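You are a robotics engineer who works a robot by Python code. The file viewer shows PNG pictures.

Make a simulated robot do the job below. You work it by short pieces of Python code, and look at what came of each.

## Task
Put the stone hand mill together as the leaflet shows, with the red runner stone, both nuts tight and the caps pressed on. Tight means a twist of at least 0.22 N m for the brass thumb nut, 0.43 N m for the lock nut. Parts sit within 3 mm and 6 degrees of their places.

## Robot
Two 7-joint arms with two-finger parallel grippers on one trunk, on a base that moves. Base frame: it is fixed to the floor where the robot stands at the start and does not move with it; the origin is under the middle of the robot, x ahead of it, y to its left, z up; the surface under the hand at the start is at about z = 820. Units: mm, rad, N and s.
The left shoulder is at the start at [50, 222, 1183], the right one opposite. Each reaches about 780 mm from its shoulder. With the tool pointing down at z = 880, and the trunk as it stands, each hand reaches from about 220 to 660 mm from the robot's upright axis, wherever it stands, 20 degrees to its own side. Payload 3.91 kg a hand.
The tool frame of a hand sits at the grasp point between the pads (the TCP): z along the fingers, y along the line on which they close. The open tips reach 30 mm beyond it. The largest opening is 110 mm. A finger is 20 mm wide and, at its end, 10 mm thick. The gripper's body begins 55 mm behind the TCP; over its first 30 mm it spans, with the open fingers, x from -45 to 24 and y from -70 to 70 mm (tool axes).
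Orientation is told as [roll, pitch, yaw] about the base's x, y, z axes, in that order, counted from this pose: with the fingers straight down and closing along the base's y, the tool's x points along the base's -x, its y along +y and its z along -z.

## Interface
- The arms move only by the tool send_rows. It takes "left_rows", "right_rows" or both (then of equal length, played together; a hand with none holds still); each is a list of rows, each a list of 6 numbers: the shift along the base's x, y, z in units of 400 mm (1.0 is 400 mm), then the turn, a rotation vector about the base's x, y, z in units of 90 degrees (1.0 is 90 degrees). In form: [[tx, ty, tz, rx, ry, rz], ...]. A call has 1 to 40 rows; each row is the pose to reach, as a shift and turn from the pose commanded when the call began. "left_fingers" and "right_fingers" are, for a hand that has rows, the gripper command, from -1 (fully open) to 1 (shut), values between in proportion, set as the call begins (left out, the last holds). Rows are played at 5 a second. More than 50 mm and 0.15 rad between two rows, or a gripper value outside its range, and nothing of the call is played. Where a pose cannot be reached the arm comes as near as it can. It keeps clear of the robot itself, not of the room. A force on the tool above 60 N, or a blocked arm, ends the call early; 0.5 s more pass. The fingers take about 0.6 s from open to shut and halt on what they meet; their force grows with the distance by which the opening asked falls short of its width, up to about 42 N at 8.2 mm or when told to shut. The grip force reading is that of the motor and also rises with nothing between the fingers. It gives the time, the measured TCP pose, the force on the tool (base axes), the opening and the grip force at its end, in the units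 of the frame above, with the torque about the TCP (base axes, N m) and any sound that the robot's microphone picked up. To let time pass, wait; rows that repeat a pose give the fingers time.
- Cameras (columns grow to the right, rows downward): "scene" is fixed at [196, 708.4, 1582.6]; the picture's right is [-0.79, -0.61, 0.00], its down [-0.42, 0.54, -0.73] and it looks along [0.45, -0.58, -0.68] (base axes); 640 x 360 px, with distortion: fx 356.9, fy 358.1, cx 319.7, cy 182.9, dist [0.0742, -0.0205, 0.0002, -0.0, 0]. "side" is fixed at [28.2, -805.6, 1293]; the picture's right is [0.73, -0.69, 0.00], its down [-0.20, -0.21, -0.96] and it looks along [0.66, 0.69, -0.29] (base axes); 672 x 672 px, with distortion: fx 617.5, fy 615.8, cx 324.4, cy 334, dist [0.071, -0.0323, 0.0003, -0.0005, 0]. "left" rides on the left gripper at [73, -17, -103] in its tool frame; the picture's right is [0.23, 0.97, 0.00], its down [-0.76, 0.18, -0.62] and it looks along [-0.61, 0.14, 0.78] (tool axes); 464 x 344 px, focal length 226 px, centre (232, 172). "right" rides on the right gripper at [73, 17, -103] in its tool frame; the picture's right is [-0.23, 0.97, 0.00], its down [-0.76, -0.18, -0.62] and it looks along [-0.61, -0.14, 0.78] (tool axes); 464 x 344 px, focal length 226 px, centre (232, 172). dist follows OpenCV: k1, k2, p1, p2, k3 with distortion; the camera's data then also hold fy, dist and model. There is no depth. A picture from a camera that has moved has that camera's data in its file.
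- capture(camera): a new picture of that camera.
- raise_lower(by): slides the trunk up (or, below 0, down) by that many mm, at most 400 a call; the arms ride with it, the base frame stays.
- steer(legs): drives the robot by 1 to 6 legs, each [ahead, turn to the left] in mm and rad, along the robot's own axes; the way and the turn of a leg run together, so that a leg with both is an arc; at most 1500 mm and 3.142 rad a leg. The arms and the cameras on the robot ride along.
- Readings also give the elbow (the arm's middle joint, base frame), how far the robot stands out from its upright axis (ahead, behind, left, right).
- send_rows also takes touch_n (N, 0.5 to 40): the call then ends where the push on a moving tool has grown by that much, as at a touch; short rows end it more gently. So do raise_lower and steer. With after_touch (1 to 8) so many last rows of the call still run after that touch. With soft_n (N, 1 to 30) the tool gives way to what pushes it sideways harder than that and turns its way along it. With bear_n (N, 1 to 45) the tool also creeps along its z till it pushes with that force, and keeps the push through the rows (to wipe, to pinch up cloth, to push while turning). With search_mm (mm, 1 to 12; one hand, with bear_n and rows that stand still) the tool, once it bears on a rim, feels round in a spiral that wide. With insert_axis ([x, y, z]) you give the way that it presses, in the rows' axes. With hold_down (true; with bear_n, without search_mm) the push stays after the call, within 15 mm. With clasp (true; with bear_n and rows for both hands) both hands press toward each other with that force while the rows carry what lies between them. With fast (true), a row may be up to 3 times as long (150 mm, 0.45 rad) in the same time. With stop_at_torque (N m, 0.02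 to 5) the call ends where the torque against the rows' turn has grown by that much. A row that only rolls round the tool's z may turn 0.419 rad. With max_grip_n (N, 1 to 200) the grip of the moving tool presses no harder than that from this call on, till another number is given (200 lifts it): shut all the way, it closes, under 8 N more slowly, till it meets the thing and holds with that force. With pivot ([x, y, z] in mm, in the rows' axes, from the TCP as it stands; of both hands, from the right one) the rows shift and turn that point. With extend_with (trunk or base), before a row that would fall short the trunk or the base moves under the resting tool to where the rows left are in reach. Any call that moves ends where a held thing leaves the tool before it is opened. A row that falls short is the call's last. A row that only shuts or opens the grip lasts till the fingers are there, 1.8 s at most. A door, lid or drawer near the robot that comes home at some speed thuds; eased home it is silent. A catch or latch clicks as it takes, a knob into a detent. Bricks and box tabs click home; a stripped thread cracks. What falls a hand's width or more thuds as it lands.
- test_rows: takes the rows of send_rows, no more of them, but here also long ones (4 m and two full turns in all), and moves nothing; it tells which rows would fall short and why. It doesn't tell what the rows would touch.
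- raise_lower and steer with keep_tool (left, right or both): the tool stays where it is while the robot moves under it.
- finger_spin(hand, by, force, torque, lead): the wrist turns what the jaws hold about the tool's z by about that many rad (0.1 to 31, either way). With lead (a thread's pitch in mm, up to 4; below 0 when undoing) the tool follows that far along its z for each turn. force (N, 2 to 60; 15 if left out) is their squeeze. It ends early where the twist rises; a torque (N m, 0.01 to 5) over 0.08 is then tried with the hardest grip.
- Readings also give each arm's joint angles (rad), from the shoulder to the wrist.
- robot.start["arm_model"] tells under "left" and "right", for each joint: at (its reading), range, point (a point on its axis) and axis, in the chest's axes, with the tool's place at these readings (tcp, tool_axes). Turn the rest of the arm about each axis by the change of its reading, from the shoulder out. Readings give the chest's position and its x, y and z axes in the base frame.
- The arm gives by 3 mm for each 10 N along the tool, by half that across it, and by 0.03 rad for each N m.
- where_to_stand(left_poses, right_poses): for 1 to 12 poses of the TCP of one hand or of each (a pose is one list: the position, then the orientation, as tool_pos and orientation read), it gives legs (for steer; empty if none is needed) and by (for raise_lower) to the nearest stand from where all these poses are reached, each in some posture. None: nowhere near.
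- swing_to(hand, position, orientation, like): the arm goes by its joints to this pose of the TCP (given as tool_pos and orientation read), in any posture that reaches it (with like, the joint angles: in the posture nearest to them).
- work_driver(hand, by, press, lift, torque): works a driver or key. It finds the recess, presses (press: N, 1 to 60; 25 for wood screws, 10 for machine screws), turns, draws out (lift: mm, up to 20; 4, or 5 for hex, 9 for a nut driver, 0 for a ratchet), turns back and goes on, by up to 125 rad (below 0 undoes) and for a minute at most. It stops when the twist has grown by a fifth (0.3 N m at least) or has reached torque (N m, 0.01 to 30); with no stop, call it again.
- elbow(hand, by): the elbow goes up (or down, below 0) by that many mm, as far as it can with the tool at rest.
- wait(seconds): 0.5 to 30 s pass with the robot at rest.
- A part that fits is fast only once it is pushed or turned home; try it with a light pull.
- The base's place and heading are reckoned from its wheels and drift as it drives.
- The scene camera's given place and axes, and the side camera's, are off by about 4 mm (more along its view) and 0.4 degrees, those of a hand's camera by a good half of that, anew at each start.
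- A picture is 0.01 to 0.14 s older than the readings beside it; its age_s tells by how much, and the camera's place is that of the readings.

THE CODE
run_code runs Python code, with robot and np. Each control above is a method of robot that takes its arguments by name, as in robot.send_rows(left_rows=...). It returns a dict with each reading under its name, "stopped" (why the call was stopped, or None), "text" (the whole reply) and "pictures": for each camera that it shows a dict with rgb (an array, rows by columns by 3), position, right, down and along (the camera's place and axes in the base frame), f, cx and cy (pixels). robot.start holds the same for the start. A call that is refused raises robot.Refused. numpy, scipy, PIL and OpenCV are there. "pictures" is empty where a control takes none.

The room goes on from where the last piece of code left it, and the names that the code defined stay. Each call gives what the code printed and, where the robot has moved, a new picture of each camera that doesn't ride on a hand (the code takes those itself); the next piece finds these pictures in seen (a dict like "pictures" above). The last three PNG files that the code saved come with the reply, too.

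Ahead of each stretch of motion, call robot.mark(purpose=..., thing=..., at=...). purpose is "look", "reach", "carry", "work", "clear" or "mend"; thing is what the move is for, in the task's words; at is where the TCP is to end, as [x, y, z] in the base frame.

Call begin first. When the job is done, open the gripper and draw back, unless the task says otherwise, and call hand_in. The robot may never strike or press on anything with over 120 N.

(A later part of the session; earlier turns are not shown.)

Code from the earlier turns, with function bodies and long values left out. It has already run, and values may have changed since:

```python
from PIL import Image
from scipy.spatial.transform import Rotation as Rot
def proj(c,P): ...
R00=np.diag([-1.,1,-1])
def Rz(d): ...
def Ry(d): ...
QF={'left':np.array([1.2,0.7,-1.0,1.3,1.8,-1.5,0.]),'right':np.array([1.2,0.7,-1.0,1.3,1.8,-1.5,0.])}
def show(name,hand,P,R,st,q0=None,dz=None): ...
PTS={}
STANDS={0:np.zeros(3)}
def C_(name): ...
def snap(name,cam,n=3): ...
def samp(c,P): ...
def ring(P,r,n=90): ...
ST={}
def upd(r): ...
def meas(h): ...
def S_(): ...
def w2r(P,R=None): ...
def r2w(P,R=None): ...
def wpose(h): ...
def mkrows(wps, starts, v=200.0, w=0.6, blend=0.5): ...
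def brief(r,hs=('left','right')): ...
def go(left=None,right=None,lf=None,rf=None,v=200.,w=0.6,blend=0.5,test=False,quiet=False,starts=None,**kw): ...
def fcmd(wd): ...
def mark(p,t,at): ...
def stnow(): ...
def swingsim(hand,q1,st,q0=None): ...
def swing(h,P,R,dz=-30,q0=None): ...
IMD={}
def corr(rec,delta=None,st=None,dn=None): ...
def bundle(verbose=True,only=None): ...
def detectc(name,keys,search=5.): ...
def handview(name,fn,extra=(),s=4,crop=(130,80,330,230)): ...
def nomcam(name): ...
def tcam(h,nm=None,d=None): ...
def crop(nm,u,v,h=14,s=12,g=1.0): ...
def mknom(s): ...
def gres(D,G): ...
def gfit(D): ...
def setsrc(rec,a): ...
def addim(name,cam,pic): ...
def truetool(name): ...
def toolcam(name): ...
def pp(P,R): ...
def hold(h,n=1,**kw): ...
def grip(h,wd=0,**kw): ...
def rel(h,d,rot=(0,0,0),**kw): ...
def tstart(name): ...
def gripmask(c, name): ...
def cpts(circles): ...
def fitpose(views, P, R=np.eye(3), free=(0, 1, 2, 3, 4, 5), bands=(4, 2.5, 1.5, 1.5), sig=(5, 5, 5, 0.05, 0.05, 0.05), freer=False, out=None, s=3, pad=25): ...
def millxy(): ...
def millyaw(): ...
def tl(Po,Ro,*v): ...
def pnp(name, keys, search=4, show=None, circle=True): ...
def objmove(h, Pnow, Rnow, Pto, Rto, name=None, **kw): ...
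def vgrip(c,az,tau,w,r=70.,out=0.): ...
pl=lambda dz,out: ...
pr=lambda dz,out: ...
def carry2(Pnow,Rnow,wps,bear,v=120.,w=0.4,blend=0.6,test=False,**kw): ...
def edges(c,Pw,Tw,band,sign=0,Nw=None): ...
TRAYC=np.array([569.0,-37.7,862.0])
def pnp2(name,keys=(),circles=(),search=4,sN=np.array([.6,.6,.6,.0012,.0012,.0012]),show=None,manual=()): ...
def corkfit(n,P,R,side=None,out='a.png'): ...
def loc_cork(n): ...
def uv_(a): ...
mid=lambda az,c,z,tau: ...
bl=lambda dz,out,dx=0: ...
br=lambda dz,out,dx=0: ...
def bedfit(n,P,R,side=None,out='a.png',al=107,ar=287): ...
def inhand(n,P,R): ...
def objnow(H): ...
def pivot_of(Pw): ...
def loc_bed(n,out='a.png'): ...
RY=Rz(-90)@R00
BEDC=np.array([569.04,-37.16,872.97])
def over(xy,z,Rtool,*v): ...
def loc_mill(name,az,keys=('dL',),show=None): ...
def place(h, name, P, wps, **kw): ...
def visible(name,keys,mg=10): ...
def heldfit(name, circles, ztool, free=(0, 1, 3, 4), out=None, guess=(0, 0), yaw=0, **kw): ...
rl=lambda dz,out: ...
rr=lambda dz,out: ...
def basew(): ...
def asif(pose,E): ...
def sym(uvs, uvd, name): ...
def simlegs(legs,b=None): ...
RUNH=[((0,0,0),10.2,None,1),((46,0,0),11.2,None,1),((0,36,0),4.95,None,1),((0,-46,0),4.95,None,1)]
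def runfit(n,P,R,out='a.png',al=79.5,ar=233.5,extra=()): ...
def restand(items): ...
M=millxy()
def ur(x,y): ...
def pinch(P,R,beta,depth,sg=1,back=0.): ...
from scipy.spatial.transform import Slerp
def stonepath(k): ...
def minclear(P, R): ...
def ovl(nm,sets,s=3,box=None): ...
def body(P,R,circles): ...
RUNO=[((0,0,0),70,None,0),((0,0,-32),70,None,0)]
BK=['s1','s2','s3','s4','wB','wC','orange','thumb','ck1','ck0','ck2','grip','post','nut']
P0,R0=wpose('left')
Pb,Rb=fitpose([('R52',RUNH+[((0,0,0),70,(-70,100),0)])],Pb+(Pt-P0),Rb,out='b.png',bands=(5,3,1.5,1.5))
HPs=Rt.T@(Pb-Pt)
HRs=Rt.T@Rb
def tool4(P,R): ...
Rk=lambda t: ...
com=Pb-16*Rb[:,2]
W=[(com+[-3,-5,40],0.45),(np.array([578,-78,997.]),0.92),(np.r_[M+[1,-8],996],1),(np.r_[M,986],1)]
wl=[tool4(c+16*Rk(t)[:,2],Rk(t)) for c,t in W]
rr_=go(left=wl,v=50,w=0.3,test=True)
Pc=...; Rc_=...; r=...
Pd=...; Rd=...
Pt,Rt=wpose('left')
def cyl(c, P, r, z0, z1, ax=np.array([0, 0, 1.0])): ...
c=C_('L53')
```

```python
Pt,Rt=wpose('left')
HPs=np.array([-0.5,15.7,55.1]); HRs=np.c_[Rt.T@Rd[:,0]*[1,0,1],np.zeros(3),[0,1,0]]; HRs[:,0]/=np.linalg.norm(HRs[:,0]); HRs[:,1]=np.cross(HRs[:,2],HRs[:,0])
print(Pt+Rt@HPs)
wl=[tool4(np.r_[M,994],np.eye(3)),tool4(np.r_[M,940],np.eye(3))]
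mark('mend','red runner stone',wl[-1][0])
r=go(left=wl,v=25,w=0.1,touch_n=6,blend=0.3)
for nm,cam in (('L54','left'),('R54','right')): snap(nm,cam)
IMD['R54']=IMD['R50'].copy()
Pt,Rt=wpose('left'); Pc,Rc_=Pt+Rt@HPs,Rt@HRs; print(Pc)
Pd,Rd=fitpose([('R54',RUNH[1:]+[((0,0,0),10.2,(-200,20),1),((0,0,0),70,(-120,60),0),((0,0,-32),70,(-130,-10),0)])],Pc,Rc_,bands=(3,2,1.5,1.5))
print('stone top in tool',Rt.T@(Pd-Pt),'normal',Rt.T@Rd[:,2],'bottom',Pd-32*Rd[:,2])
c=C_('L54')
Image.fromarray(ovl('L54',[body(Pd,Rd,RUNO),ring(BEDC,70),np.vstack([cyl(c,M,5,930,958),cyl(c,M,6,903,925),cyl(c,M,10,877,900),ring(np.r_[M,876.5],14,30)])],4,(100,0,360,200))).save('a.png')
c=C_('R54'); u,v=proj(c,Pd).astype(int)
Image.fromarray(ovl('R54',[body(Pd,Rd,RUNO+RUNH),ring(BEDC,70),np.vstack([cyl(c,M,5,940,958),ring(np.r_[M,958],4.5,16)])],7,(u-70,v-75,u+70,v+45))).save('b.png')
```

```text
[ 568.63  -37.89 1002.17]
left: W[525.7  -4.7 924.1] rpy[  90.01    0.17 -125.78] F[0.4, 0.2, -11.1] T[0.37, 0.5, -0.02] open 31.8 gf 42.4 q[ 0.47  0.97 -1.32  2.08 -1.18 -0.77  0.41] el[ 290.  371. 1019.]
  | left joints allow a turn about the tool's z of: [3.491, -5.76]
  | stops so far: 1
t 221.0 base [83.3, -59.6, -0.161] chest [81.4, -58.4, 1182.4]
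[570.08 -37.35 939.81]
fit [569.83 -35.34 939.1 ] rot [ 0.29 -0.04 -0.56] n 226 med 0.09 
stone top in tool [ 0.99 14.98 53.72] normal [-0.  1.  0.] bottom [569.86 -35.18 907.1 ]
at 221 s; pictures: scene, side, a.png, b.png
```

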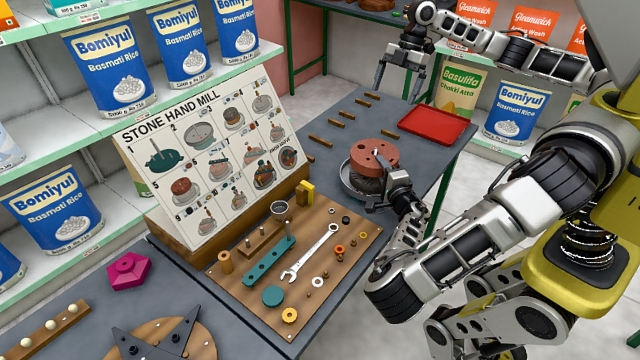

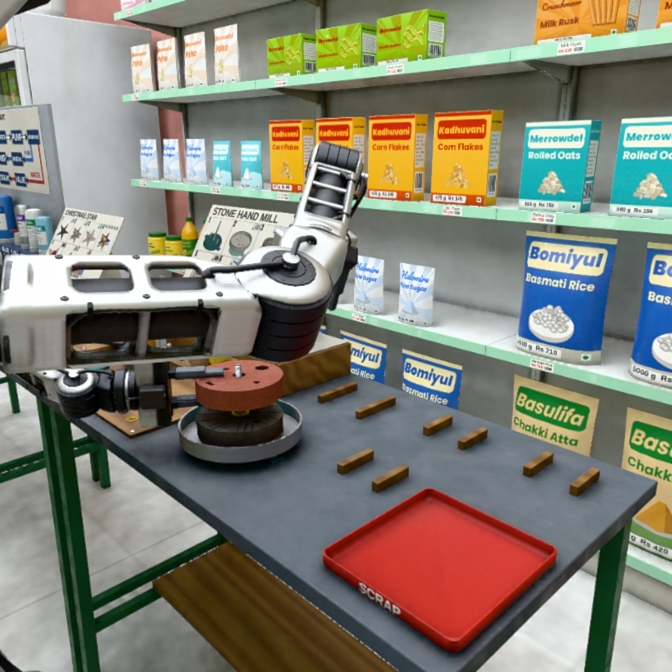

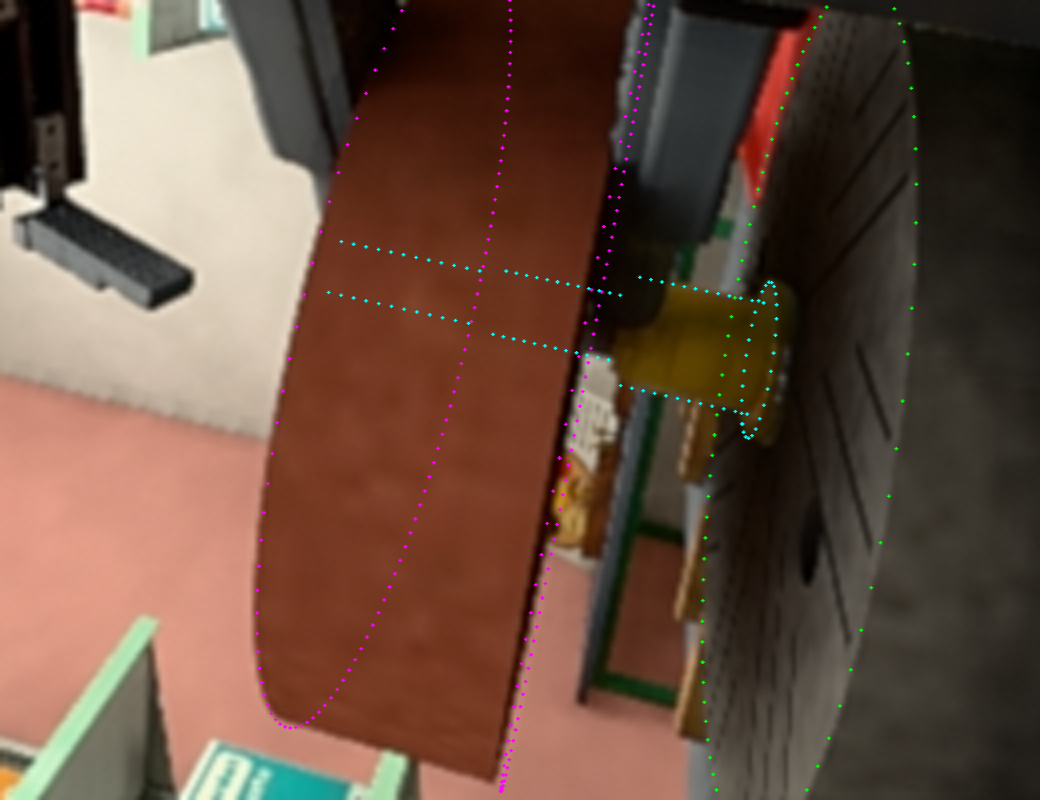

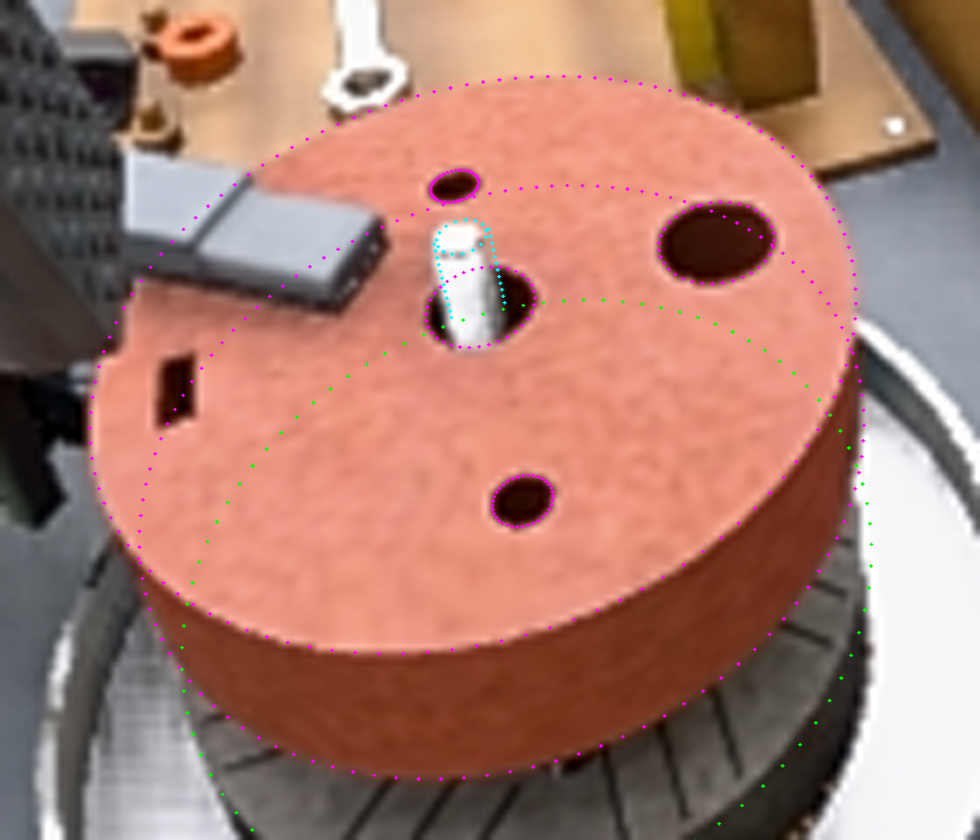

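```python
def cyledges(c,P,r,z0,z1,band=2.5,n=10,sides=(1,-1),sign=0):
    out=[]
    for sg in sides:
        Q=np.c_[np.tile(P[:2],(n,1)),np.linspace(z0,z1,n)]; d=Q[0]-c['position']; D=np.hypot(d[0],d[1]); e=np.r_[d[:2]/D,0]; nn=np.cross(e,[0,0,1.])*sg
        s_=r/D; N=nn*np.sqrt(1-s_*s_)-e*s_; B=Q+r*N
        uv,en,ok=edges(c,B,np.tile([0,0,1.],(n,1)),band,sign); 
        o=np.sign(((proj(c,B+N)-proj(c,B))*en).sum(1)); sc=np.abs(((proj(c,B+N)-proj(c,B))*en).sum(1))
        res=((uv-proj(c,B))*en).sum(1)*o/sc
        out.append((N[:2].round(2),np.median(res[ok]).round(2) if ok.any() else None,int(ok.sum())))
    return out
IMD.pop('L54',None)
pnp2('L54',[],[(BEDC,70,(70,170),0),(BEDC,70,(-70,35),0)],sN=np.array([1.,1.,1.,.003,.003,.003]))
c=C_('L54')
print('L bush',cyledges(c,M,10,879,889,2.5))
print('L stone',cyledges(c,Pd,70,910,936,4,sides=(1,-1)))
c=C_('R54')
print('R spindle',cyledges(c,M,5,936,954,2))
print('R stone',cyledges(c,Pd,70,910,936,2))
print('R bed',cyledges(c,BEDC,70,850,870,2.5))
def cres(c,P,r,arcs,band=2.5,sign=0):
    B,T,I=cpts([(P,r,arcs,0)]); uv,en,ok=edges(c,B,T,band,-sign); N=(B-P)/r
    g=((proj(c,B+N)-proj(c,B))*en).sum(1); res=((uv-proj(c,B))*en).sum(1)/g
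    a=np.degrees(np.arctan2(N[:,1],N[:,0]))
    return np.c_[a,res][ok]
print('tray',cres(c,TRAYC,100.2,(-200,40),2.5,-1)[::3].T)
print('bed',cres(c,BEDC,70,(-170,0),2.5,0)[::2].T)
c=C_('L54'); print('L stone top',cres(c,Pd,70,(60,150),2.5,0).T)
Image.fromarray(ovl('L54',[body(Pd,Rd,RUNO),ring(BEDC,70),np.vstack([cyl(c,M,10,877,900),ring(np.r_[M,876.5],14,30)])],4,(100,0,360,200))).save('a.png')
```

```text
pnp L54 [-0.07 -0.12  1.21] [-0.03  0.14  0.16] res [] edge med 0.20 n 57
code96:8: RuntimeWarning: invalid value encountered in divide
  res=((uv-proj(c,B))*en).sum(1)*o/sc
L bush [(array([-0.91, -0.42]), None, 0), (array([0.85, 0.53]), None, 0)]
L stone [(array([-1.  , -0.08]), None, 0), (array([0.6, 0.8]), None, 0)]
R spindle [(array([ 1.  , -0.02]), None, 0), (array([-1.  , -0.02]), None, 0)]
R stone [(array([ 0.95, -0.31]), None, 0), (array([-0.95, -0.3 ]), None, 0)]
R bed [(array([ 0.95, -0.31]), None, 0), (array([-0.95, -0.31]), None, 0)]
tray [[ 160.    169.    178.   -173.   -164.   -155.   -146.    -77.    -68.    -59.    -50.    -41.    -32.    -23.    -14.     -5.      4.     13.     22.     31.  ]
 [   0.23   -0.4    -0.62   -0.8    -0.2    -0.32   -0.48   -0.7    -0.59   -0.62   -0.61   -0.68   -0.45   -0.53   -0.      0.     -0.11    0.33    0.12   -3.39]]
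bed [[-170.   -163.93 -157.86 -151.79 -145.71 -139.64 -133.57 -127.5  -121.43 -115.36 -109.29 -103.21  -97.14  -91.07  -85.    -78.93  -72.86  -66.79  -60.71  -54.64
   -48.57  -42.5   -36.43  -30.36  -24.29  -18.21  -12.14   -6.07]
 [   0.11    0.06    0.42    1.07    2.13   -0.23   -0.36   -0.68   -0.68   -0.71   -0.99   -1.23   -1.47   -1.14   -1.34   -1.6    -1.52   -1.51   -1.55   -1.74
    -1.75   -1.56    1.78    0.13   -1.73   -2.03   -1.65   -1.36]]
L stone top [[ 60.    63.    66.    69.    72.    75.    78.    81.    84.    87.    90.    93.    96.    99.   102.   105.   108.   111.   114.   117.   120.   123.   126.
  129.   132.   135.   138.   141.   147.  ]
 [ -1.01  -0.99  -0.9   -0.76  -0.73  -0.48  -0.53  -0.21  -0.03  -0.05  -0.06   0.15  -0.01   0.     0.22   0.31   0.04   0.23   0.21   0.26   0.19   0.08   0.36
    2.56   0.43   2.53   0.52   0.35  -0.56]]
at 221 s; pictures: a.png
```

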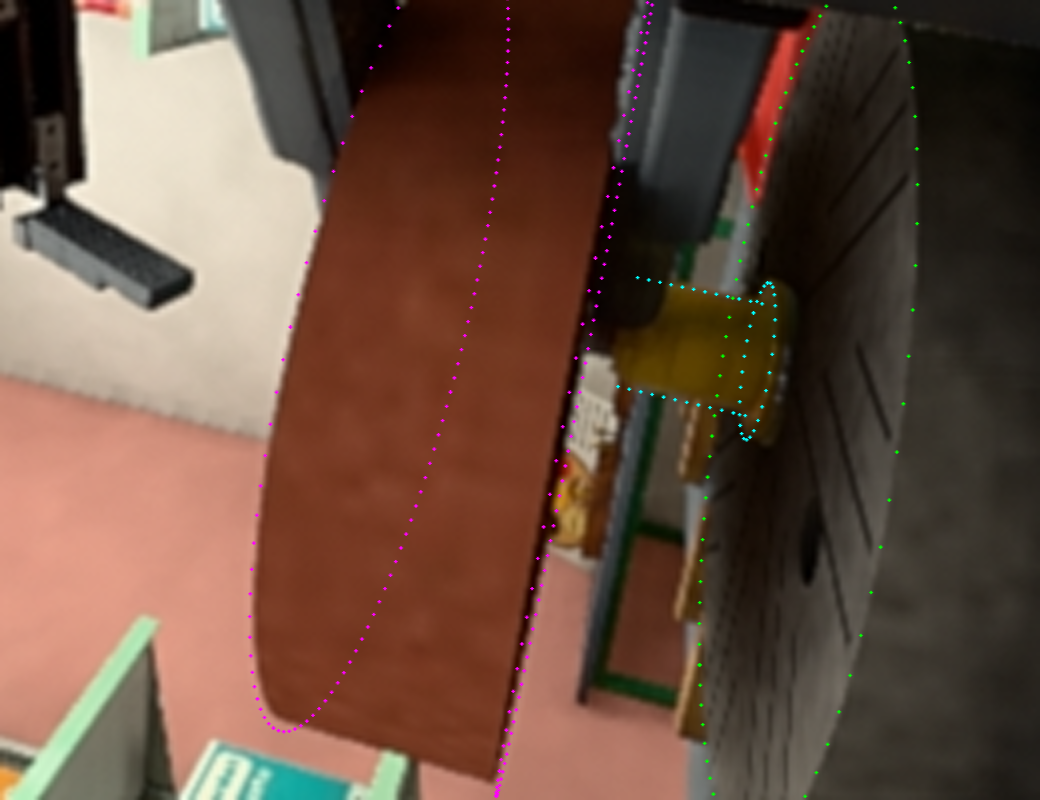

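```python
Pt,Rt=wpose('left')
wl=[(Pt+[-1.1,-0.5,-2.5],Rt),(Pt+[-1.1,-0.5,-16],Rt)]
mark('mend','red runner stone',wl[-1][0])
r=go(left=wl,v=8,touch_n=8,blend=0.2)
for nm,cam in (('L55','left'),('R55','right')): snap(nm,cam)
IMD['R55']=IMD['R50'].copy(); IMD['L55']=IMD['L54'].copy()
Pt2,Rt2=wpose('left'); print(Pt2-Pt)
Pe,Re=fitpose([('R55',RUNH[1:]+[((0,0,0),10.2,(-200,20),1),((0,0,0),70,(-120,60),0),((0,0,-32),70,(-130,-10),0)])],Pd+Pt2-Pt,Rd,bands=(3,2,1.5,1.5))
Image.fromarray(ovl('L55',[],4,(100,0,360,200))).save('a.png')
c=C_('R55'); u,v=proj(c,Pe).astype(int)
Image.fromarray(ovl('R55',[body(Pe,Re,RUNO+RUNH)],6,(u-70,v-75,u+90,v+45))).save('b.png')
```

```text
left: W[525.08  -5.38 909.  ] rpy[  90.01    0.06 -125.66] F[0.3, 0.2, -11.3] T[0.34, 0.49, 0.03] open 31.8 gf 41.9 q[ 0.44  0.95 -1.33  2.03 -1.24 -0.77  0.46] el[ 286.  365. 1014.]
  | left joints allow a turn about the tool's z of: [3.665, -5.76]
  | stops so far: 1
t 223.8 base [83.3, -59.6, -0.161] chest [81.4, -58.4, 1182.4]
[ -0.62  -0.68 -15.1 ]
fit [568.44 -36.13 923.72] rot [ 0.37  0.09 -0.58] n 226 med 0.09
at 224 s; pictures: scene, side, a.png, b.png
```

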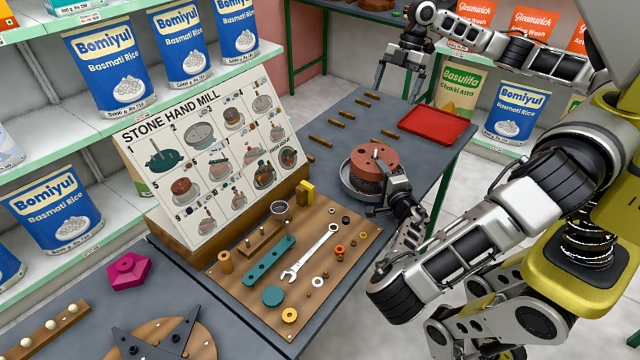

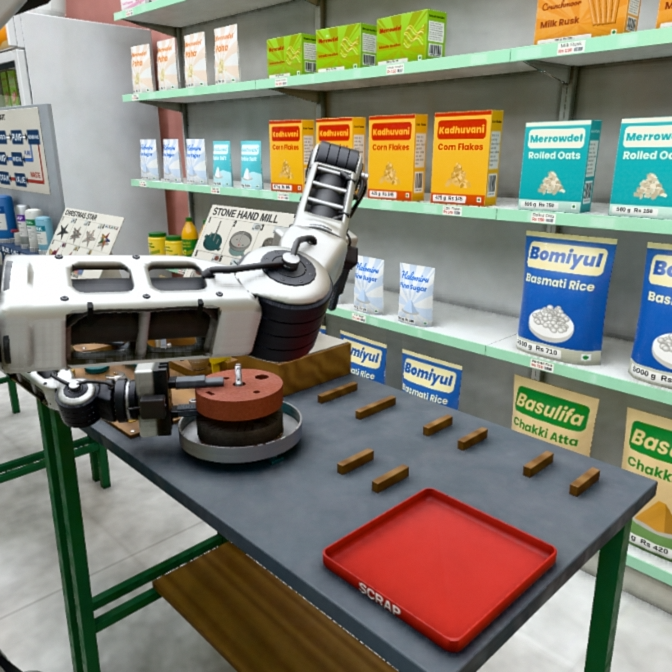

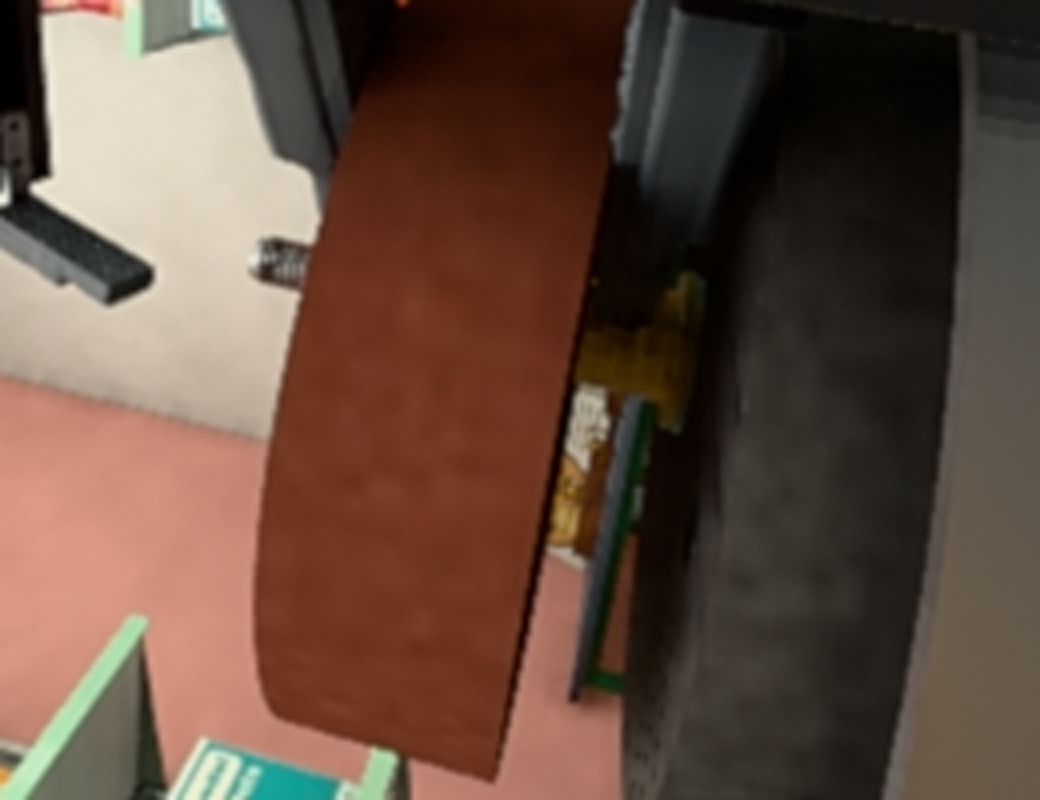

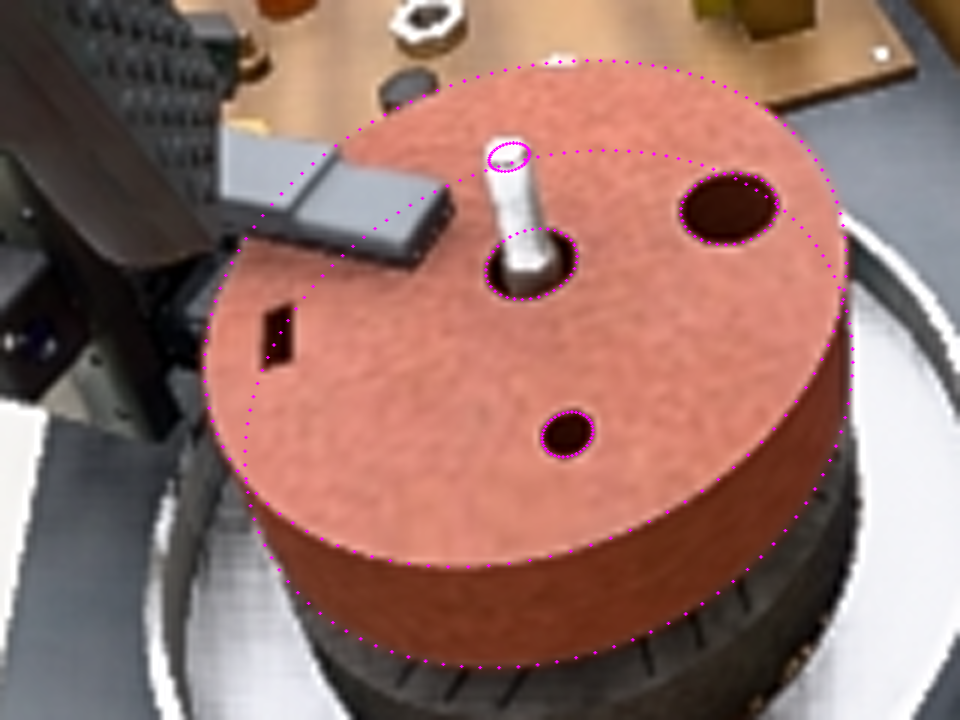

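```python
Pt,Rt=wpose('left'); zt=Rt[:,2]*[1,1,0]
mark('mend','red runner stone',Pt-70*zt)
r=grip('left',37.5)
if not r['stopped']:
    Pt,_=wpose('left')
    r=go(left=[(Pt-30*zt+[0,0,-0.5],Rt),(Pt-38*zt+[0,0,-4],Rt),(Pt-68*zt+[0,0,-4],Rt)],v=25,touch_n=30,blend=0.2)
for nm,cam in (('L56','left'),('R56','right')): snap(nm,cam)
IMD['R56']=IMD['R50'].copy(); IMD['L56']=IMD['L54'].copy()
Pe,Re=fitpose([('R56',RUNH[1:]+[((0,0,0),10.2,(-200,20),1),((0,0,0),70,(-120,160),0)])],np.r_[Pe[:2],908.5],np.eye(3),bands=(4,2,1.5,1.5))
Image.fromarray(ovl('L56',[],4,(100,0,360,200))).save('a.png')
c=C_('R56'); u,v=proj(c,Pe).astype(int)
Image.fromarray(ovl('R56',[body(Pe,Re,RUNO+RUNH)],6,(u-70,max(0,v-75),u+90,v+45))).save('b.png')
```

```text
left: W[525.08  -5.38 909.2 ] rpy[  89.44   -0.11 -125.78] F[-1.0, 0.4, -3.4] T[0.22, 0.31, -0.03] open 38.8 gf 6.4 q[ 0.44  0.95 -1.32  2.04 -1.22 -0.77  0.44] el[ 287.  366. 1012.]
  | left_mean force: [-0.53, 0.17, -5.88]
  | right_mean force: [0.21, -0.05, -0.29]
  | left joints allow a turn about the tool's z of: [3.665, -5.76]
  | stops so far: 1
t 225.1 base [83.3, -59.6, -0.161] chest [81.1, -58.5, 1182.4]
STOPPED: stopped in row 13 (left hand): the held thing left the tool; the commanded pose is now the measured one
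left: W[482.27  24.2  907.7 ] rpy[  90.99    0.23 -125.32] F[-0.6, 0.0, 0.3] T[-0.01, -0.03, 0.0] open 37.2 gf 0.1 q[ 0.33  1.05 -1.35  2.12 -1.39 -0.86  0.53] el[ 262.  391. 1027.]
  | left joints allow a turn about the tool's z of: [3.491, -2.443]
  | stops so far: 1
  | stopped in row 13 (left hand): the held thing left the tool; the commanded pose is now the measured one
t 228.1 base [83.4, -59.6, -0.161] chest [81.9, -59.0, 1181.9]
fit [568.38 -34.94 905.75] rot [-0.04  0.   -1.45] n 219 med 0.14
at 228 s; pictures: scene, side, a.png, b.png
```

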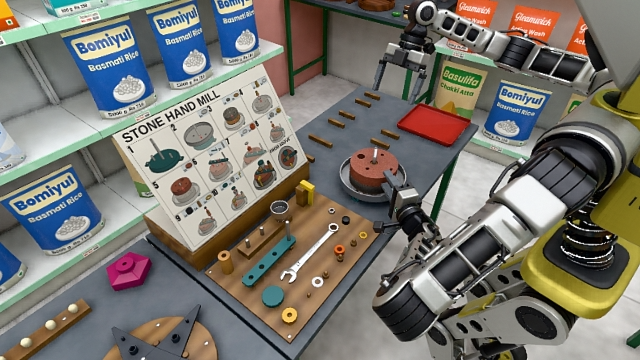

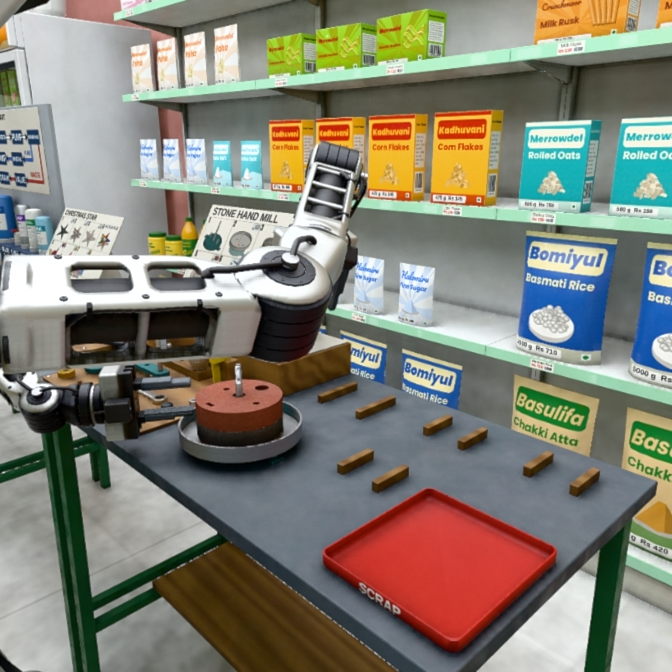

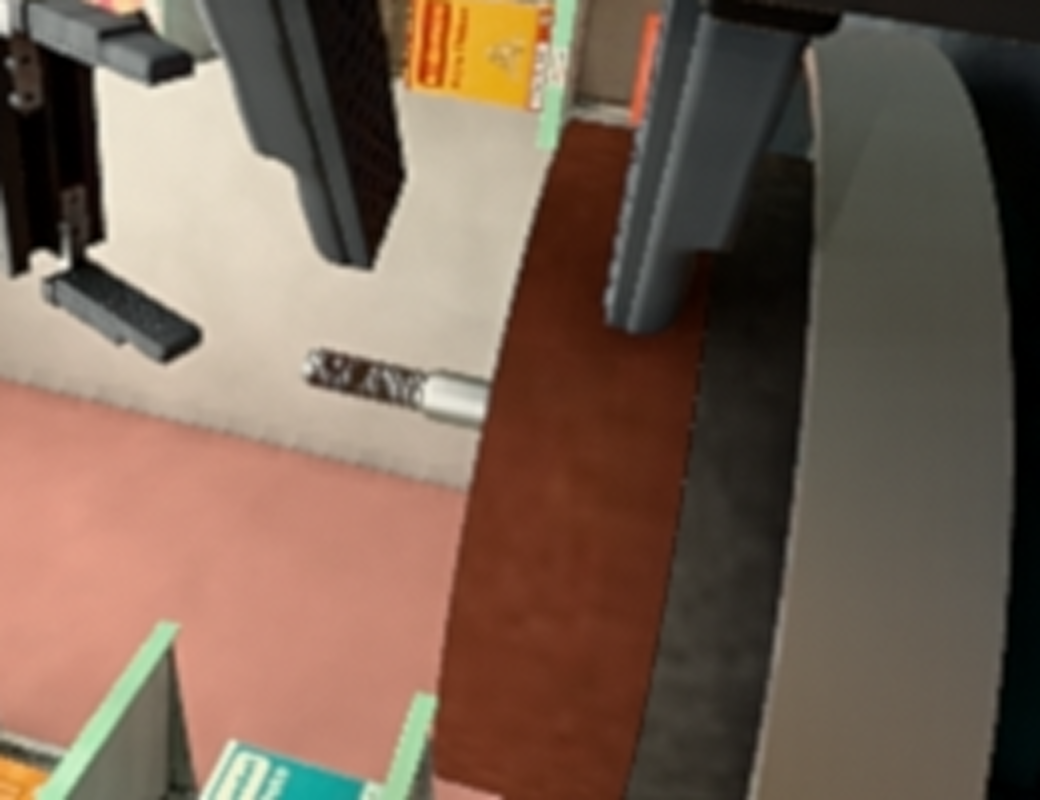

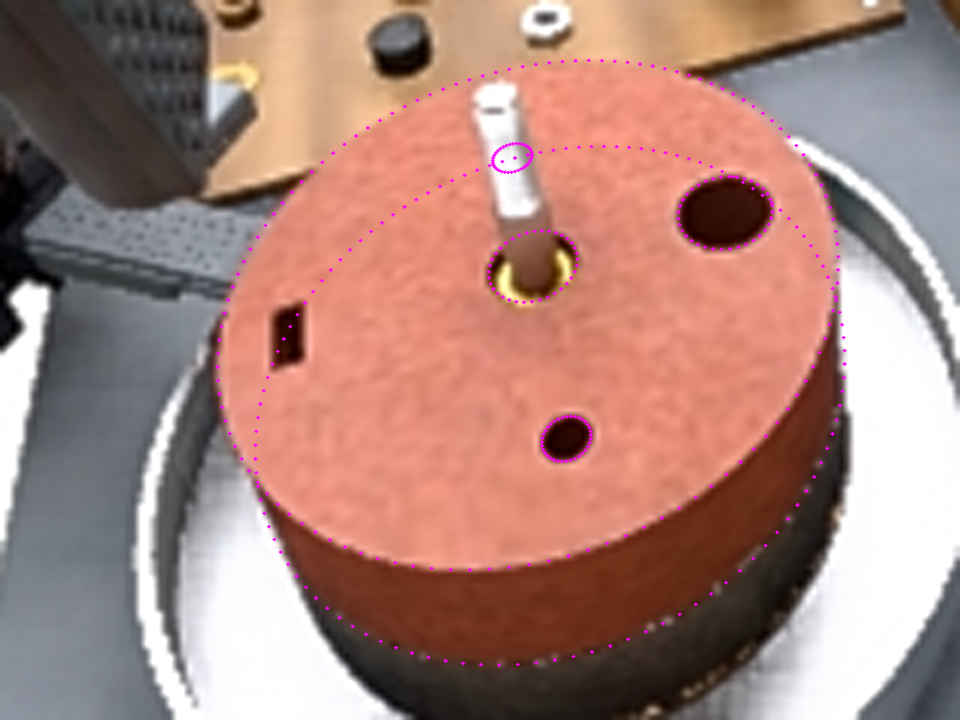

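```python
RUNP,RUNR=np.r_[M,905.6],Rz(-1.45)
print(QF)
bx,by,bh=basew(); print(bx,by,bh); print(simlegs([[155,np.radians(-bh)]]))
def st_of(xw,yw,hw,cz=1182):
    p,R=w2r((xw,yw,0),Rz(hw)); return (p[0],p[1],np.degrees(np.arctan2(R[1,0],R[0,0])),cz)
T=[('pin1',(678,330,890)),('pin2',(678,385,890)),('grip',(679,447,890)),('gripup',(679,447,980)),('thumb',(479,448,860)),('wC',(475,157,858)),('sweep',(670,160,900)),('holeR',(568,-83,945)),('sp',(569,-37,1000)),('post',(569,-137,1080)),('slot',(514,-37,930))]
for stw in ((235,-75,0),(230,-50,8),(200,-70,0)):
    print(stw); st=st_of(*stw); q=np.array([.6,.6,-.5,1.6,1.,-1.2,-.5])
    for nm,P in T:
        p,r=w2r(P,RY); q=show(nm,'left',p,r,st,q,-100)
```

```text
{'left': array([ 1.2,  0.7, -1. ,  1.3,  1.8, -1.5,  0. ]), 'right': array([ 1.2,  0.7, -1. ,  1.3,  1.8, -1.5,  0. ])}
81.05610110929119 -55.29573055176368 -10.786574214810075
Traceback (most recent call last):
  File "code99", line 3, in <module>
    bx,by,bh=basew(); print(bx,by,bh); print(simlegs([[155,np.radians(-bh)]]))
                                             ~~~~~~~^^^^^^^^^^^^^^^^^^^^^^^^^
  File "code70", line 7, in simlegs
    p=p+np.array([[np.cos(h),-np.sin(h)],[np.sin(h),np.cos(h)]])@arc(s/4,th/4); h+=th/4
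                                                                 ~~~^^^^^^^^^^
TypeError: 'tuple' object is not callable
at 228 s; pictures: none, as the robot has not moved
```

```python
def arcv(s,th): return np.array([s,0.]) if abs(th)<1e-6 else s/th*np.array([np.sin(th),1-np.cos(th)])
def simlegs(legs,b=None):
    x,y,h=b or basew(); p=np.array([x,y]); h=np.radians(h)
    for s,th in legs:
        p=p+np.array([[np.cos(h),-np.sin(h)],[np.sin(h),np.cos(h)]])@arcv(s,th); h+=th
    return p,np.degrees(h)
bx,by,bh=basew(); print(simlegs([[155,np.radians(-bh)]]))
def st_of(xw,yw,hw,cz=1182):
    p,R=w2r((xw,yw,0),Rz(hw)); return (p[0],p[1],np.degrees(np.arctan2(R[1,0],R[0,0])),cz)
TT=[('pin1',(678,330,890)),('pin2',(678,385,890)),('grip',(679,447,890)),('gripup',(679,447,980)),('thumb',(479,448,860)),('wC',(475,157,858)),('sweep',(670,160,900)),('holeR',(568,-83,945)),('sp',(569,-37,1000)),('post',(569,-137,1080)),('slot',(514,-37,930))]
for stw in ((235,-70,0),(230,-50,10),(200,-70,0)):
    print(stw); st=st_of(*stw); q=np.array([.6,.6,-.5,1.6,1.,-1.2,-.5])
    for nm,P in TT:
        p,r=w2r(P,RY); q=show(nm,'left',p,r,st,q,-60)
```

```text
(array([235.14, -69.84]), np.float64(0.0))
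(235, -70, 0)
pin1        left   q=[ 1.04  1.16 -1.2   1.57  1.37 -1.45 -1.19] err=0.0 0.0 elbow=[ 395.  422. 1119.]
pin2        left   q=[ 1.01  1.2  -1.15  1.43  1.39 -1.44 -1.37] err=0.0 0.0 elbow=[ 384.  427. 1122.]
grip        left   q=[ 1.    1.2  -1.1   1.22  1.41 -1.44 -1.59] err=0.0 0.0 elbow=[ 384.  427. 1122.]
gripup      left   q=[ 0.96  1.19 -0.74  1.29  1.29 -1.75 -1.59] err=0.0 0.0 elbow=[ 384.  427. 1123.]
thumb       left   q=[ 2.03  1.97 -2.32  1.88  1.3  -1.33 -1.56] err=0.0 0.0 elbow=[ 190.  431. 1125.]
wC          left   q=[ 1.12  1.21 -1.75  2.46  0.99 -1.34 -0.23] err=0.0 0.0 elbow=[ 384.  428. 1125.]
sweep       left   q=[ 1.26  0.9  -1.47  1.8   1.35 -1.47 -0.67] err=0.0 0.0 elbow=[ 468.  379. 1122.]
holeR       left   q=[ 1.36  0.25 -1.53  1.91  1.38 -1.63  0.08] err=0.0 0.0 elbow=[ 567.  214. 1122.]
sp          left   q=[ 1.34  0.38 -1.32  2.04  1.45 -1.82  0.05] err=0.0 0.0 elbow=[ 557.  252. 1122.]
post        left   q=[ 1.45 -0.02 -1.17  1.71  1.5  -1.99  0.12] err=0.0 0.0 elbow=[ 578.  137. 1155.]
slot        left   q=[ 1.36  0.39 -1.62  2.19  1.34 -1.58  0.23] err=0.0 0.0 elbow=[ 555.  256. 1121.]
(230, -50, 10)
pin1        left   q=[ 1.26  0.84 -1.43  1.4   1.38 -1.45 -1.19] err=0.0 0.0 elbow=[ 395.  422. 1119.]
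pin2        left   q=[ 1.26  0.88 -1.41  1.27  1.4  -1.44 -1.36] err=0.0 0.0 elbow=[ 384.  430. 1122.]
grip        left   q=[ 1.25  0.89 -1.37  1.07  1.42 -1.43 -1.57] err=0.0 0.0 elbow=[ 383.  430. 1122.]
gripup      left   q=[ 1.23  0.88 -0.99  1.14  1.24 -1.76 -1.58] err=0.0 0.0 elbow=[ 384.  430. 1123.]
thumb       left   q=[-0.16  1.39 -0.15  1.85  1.31 -1.33 -1.43] err=0.0 0.0 elbow=[ 188.  466. 1123.]
wC          left   q=[ 1.27  0.88 -1.82  2.32  1.09 -1.36 -0.23] err=0.0 0.0 elbow=[ 383.  429. 1117.]
sweep       left   q=[ 1.34  0.57 -1.55  1.59  1.37 -1.47 -0.72] err=0.0 0.0 elbow=[ 458.  369. 1122.]
holeR       left   q=[ 1.37 -0.02 -1.54  1.68  1.37 -1.63 -0.06] err=0.0 0.0 elbow=[ 527.  211. 1122.]
sp          left   q=[ 1.35  0.11 -1.34  1.81  1.41 -1.82 -0.08] err=0.0 0.0 elbow=[ 520.  248. 1122.]
post        left   q=[ 1.45 -0.29 -1.17  1.46  1.4  -1.99 -0.06] err=0.0 0.0 elbow=[ 531.  134. 1157.]
slot        left   q=[ 1.37  0.15 -1.62  1.99  1.36 -1.58  0.1 ] err=0.0 0.0 elbow=[ 517.  259. 1121.]
(200, -70, 0)
pin1        left   q=[ 1.14  1.05 -1.28  1.4   1.38 -1.45 -1.25] err=0.0 0.0 elbow=[ 391.  406. 1119.]
pin2        left   q=[ 1.13  1.09 -1.26  1.25  1.41 -1.44 -1.42] err=0.0 0.0 elbow=[ 383.  411. 1122.]
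grip        left   q=[ 1.14  1.08 -1.22  1.02  1.42 -1.43 -1.65] err=0.0 0.0 elbow=[ 386.  409. 1122.]
gripup      left   q=[ 1.11  1.06 -0.83  1.1   1.22 -1.76 -1.65] err=0.0 0.0 elbow=[ 387.  409. 1124.]
thumb       left   q=[ 2.21  1.86 -2.49  1.79  1.33 -1.32 -1.53] err=0.0 0.0 elbow=[ 189.  440. 1126.]
wC          left   q=[ 1.17  1.16 -1.72  2.35  1.08 -1.33 -0.3 ] err=0.0 0.0 elbow=[ 365.  420. 1126.]
sweep       left   q=[ 1.28  0.82 -1.47  1.63  1.37 -1.47 -0.75] err=0.0 0.0 elbow=[ 451.  361. 1122.]
holeR       left   q=[ 1.36  0.24 -1.5   1.79  1.37 -1.63 -0.04] err=0.0 0.0 elbow=[ 533.  212. 1122.]
sp          left   q=[ 1.34  0.37 -1.3   1.91  1.43 -1.82 -0.07] err=0.0 0.0 elbow=[ 523.  248. 1122.]
post        left   q=[ 1.46 -0.02 -1.16  1.59  1.45 -1.99 -0.01] err=0.0 0.0 elbow=[ 543.  135. 1156.]
slot        left   q=[ 1.35  0.41 -1.59  2.08  1.35 -1.58  0.11] err=0.0 0.0 elbow=[ 519.  259. 1121.]
at 228 s; pictures: none, as the robot has not moved
```

```python
def before(P,R,b1,b0=None):
    # world pose now, such that after driving to b1 it is (P,R)
    b0=b0 or basew(); D=Rz(b0[2]-b1[2]); return np.array([b0[0],b0[1],0])+D@(np.array(P,float)-[b1[0],b1[1],0]),D@R
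b1=(235,-70,0)
PL,RL=before((672,345,975),RY,b1); PR_,RR_=before((575,-262,985),Rz(88)@Ry(-42)@R00,b1); print(PL,PR_)
st=stnow()
p,r=w2r(PR_,RR_); show('park','right',p,r,st,np.array(ST['right_joint angles']),-60)
p,r=w2r(PL,RL); show('L','left',p,r,st,QF['left'],-60)
P0,R0=wpose('left'); sl=lambda A,B,t:Slerp([0,1],Rot.from_matrix([A,B]))(t).as_matrix()
Pr0,Rr0=wpose('right')
wl=[(P0+[-8,6,35],sl(R0,RL,0.1)),(np.array([520,130,1000.]),sl(R0,RL,0.6)),(PL,RL)]
wr=[(Pr0+[-20,-20,0],sl(Rr0,RR_,0.1)),((Pr0+PR_)/2+[0,-10,15],sl(Rr0,RR_,0.6)),(PR_,RR_)]
q=np.array(ST['left_joint angles'])
for P,R in wl: p,r=w2r(P,R); q=show('l','left',p,r,st,q,-100)
go(left=wl,right=wr,test=True,v=200,w=0.65)
```

```text
[588.   270.59 975.  ] [ 379.12 -307.53  985.  ]
park        right  q=[ 0.7   1.32 -0.82  2.17  1.9  -1.09 -0.89] err=0.0 0.0 elbow=[ 117. -578. 1123.]
L           left   q=[ 0.99  1.18 -0.87  1.61  1.37 -1.73 -1.23] err=0.0 0.0 elbow=[ 322.  400. 1123.]
l           left   q=[ 0.71  1.17 -1.68  2.36 -0.98 -0.97  0.34] err=0.0 0.0 elbow=[ 294.  402. 1079.]
l           left   q=[ 0.27  1.22 -0.27  2.39  0.99 -1.3  -0.82] err=0.0 0.0 elbow=[ 258.  419. 1084.]
l           left   q=[ 0.76  1.06 -0.5   1.61  1.2  -1.89 -1.28] err=0.0 0.0 elbow=[ 325.  384. 1082.]
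16 rows: every row is in reach
at 228 s; pictures: scene, side
```

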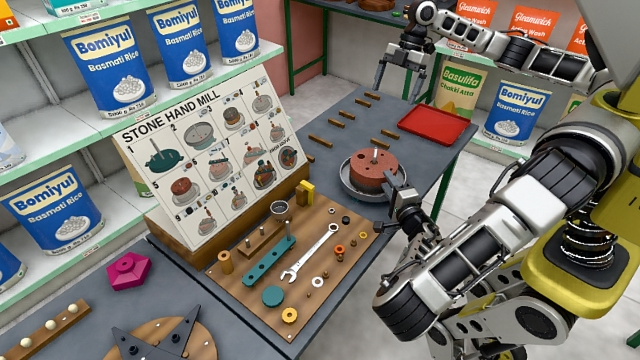

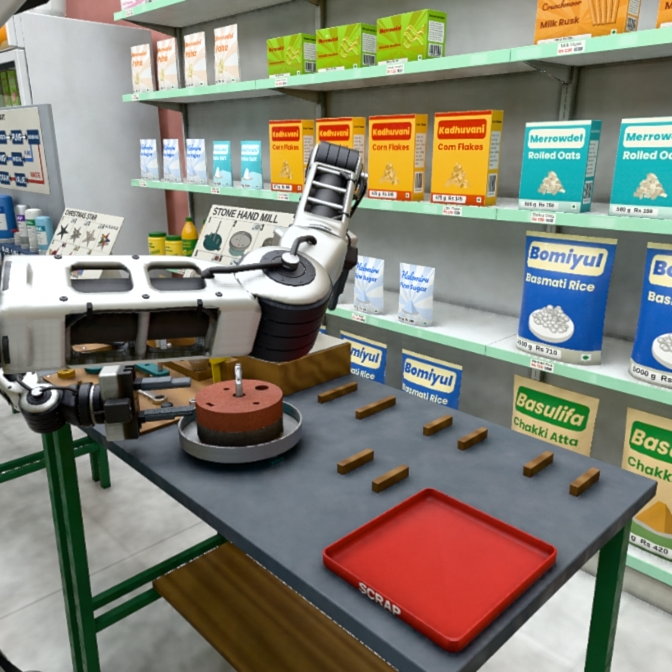

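```python
mark('reach','steel pin',(672,345,975))
r=go(left=wl,right=wr,v=200,w=0.65,lf=fcmd(36))
if not r['stopped']:
    bx,by,bh=basew()
    r=upd(robot.steer(legs=[[155,float(np.radians(-bh))]])); brief(r)
    CUR=7; STANDS[7]=STANDS[6].copy()
for nm,cam in (('L57','left'),('R57','right')): snap(nm,cam)
print(basew())
Image.fromarray(ovl('L57',[[PTS[k] for k in BK],[(678,330,868),(678,385,868)]],2.5,(0,0,464,260))).save('a.png')
Image.fromarray(ovl('R57',[body(RUNP,RUNR,RUNO+RUNH),ring(TRAYC,100.2),[PTS[k] for k in BK+['sp']]],2.5,(0,0,464,260))).save('b.png')
```

```text
left: W[587.88 272.41 975.8 ] rpy[  -0.06   -0.06 -100.91] F[0.0, -0.4, -1.4] T[-0.03, 0.02, -0.01] open 35.5 gf 0.1 q[ 1.15  1.21 -1.09  1.6   1.43 -1.66 -1.23] el[ 323.  408. 1141.]
right: W[ 379.69 -307.53  984.2 ] rpy[  0.06 -41.88  77.28] F[0.6, 0.0, -0.5] T[-0.01, 0.02, -0.06] open 110.0 gf 0.1 q[ 0.6   1.29 -0.7   2.17  1.88 -1.12 -0.89] el[ 117. -575. 1113.]
  | left joints allow a turn about the tool's z of: [1.745, -4.189]
  | right joints allow a turn about the tool's z of: [3.84, -2.094]
  | stops so far: 1
t 232.3 base [83.3, -59.6, -0.161] chest [80.6, -58.3, 1183.9]
left: W[674.29 344.98 974.6 ] rpy[  0.     0.06 -90.49] F[0.0, -0.5, 0.1] T[0.01, 0.01, -0.01] open 35.5 gf 0.1 q[ 1.15  1.21 -1.09  1.61  1.43 -1.66 -1.23] el[ 390.  432. 1144.]
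right: W[ 575.56 -263.65  984.8 ] rpy[  0.06 -42.    87.93] F[-0.7, -0.5, -0.7] T[0.01, 0.02, -0.03] open 110.0 gf 0.0 q[ 0.6   1.29 -0.7   2.17  1.88 -1.12 -0.89] el[ 362. -572. 1114.]
  | stops so far: 1
t 234.2 base [239.0, -69.9, 0.023] chest [236.1, -68.7, 1185.4]
(np.float64(236.31752973694717), np.float64(-69.83322622671815), np.float64(-0.2441507844029258))
at 234 s; pictures: scene, side, a.png, b.png
```

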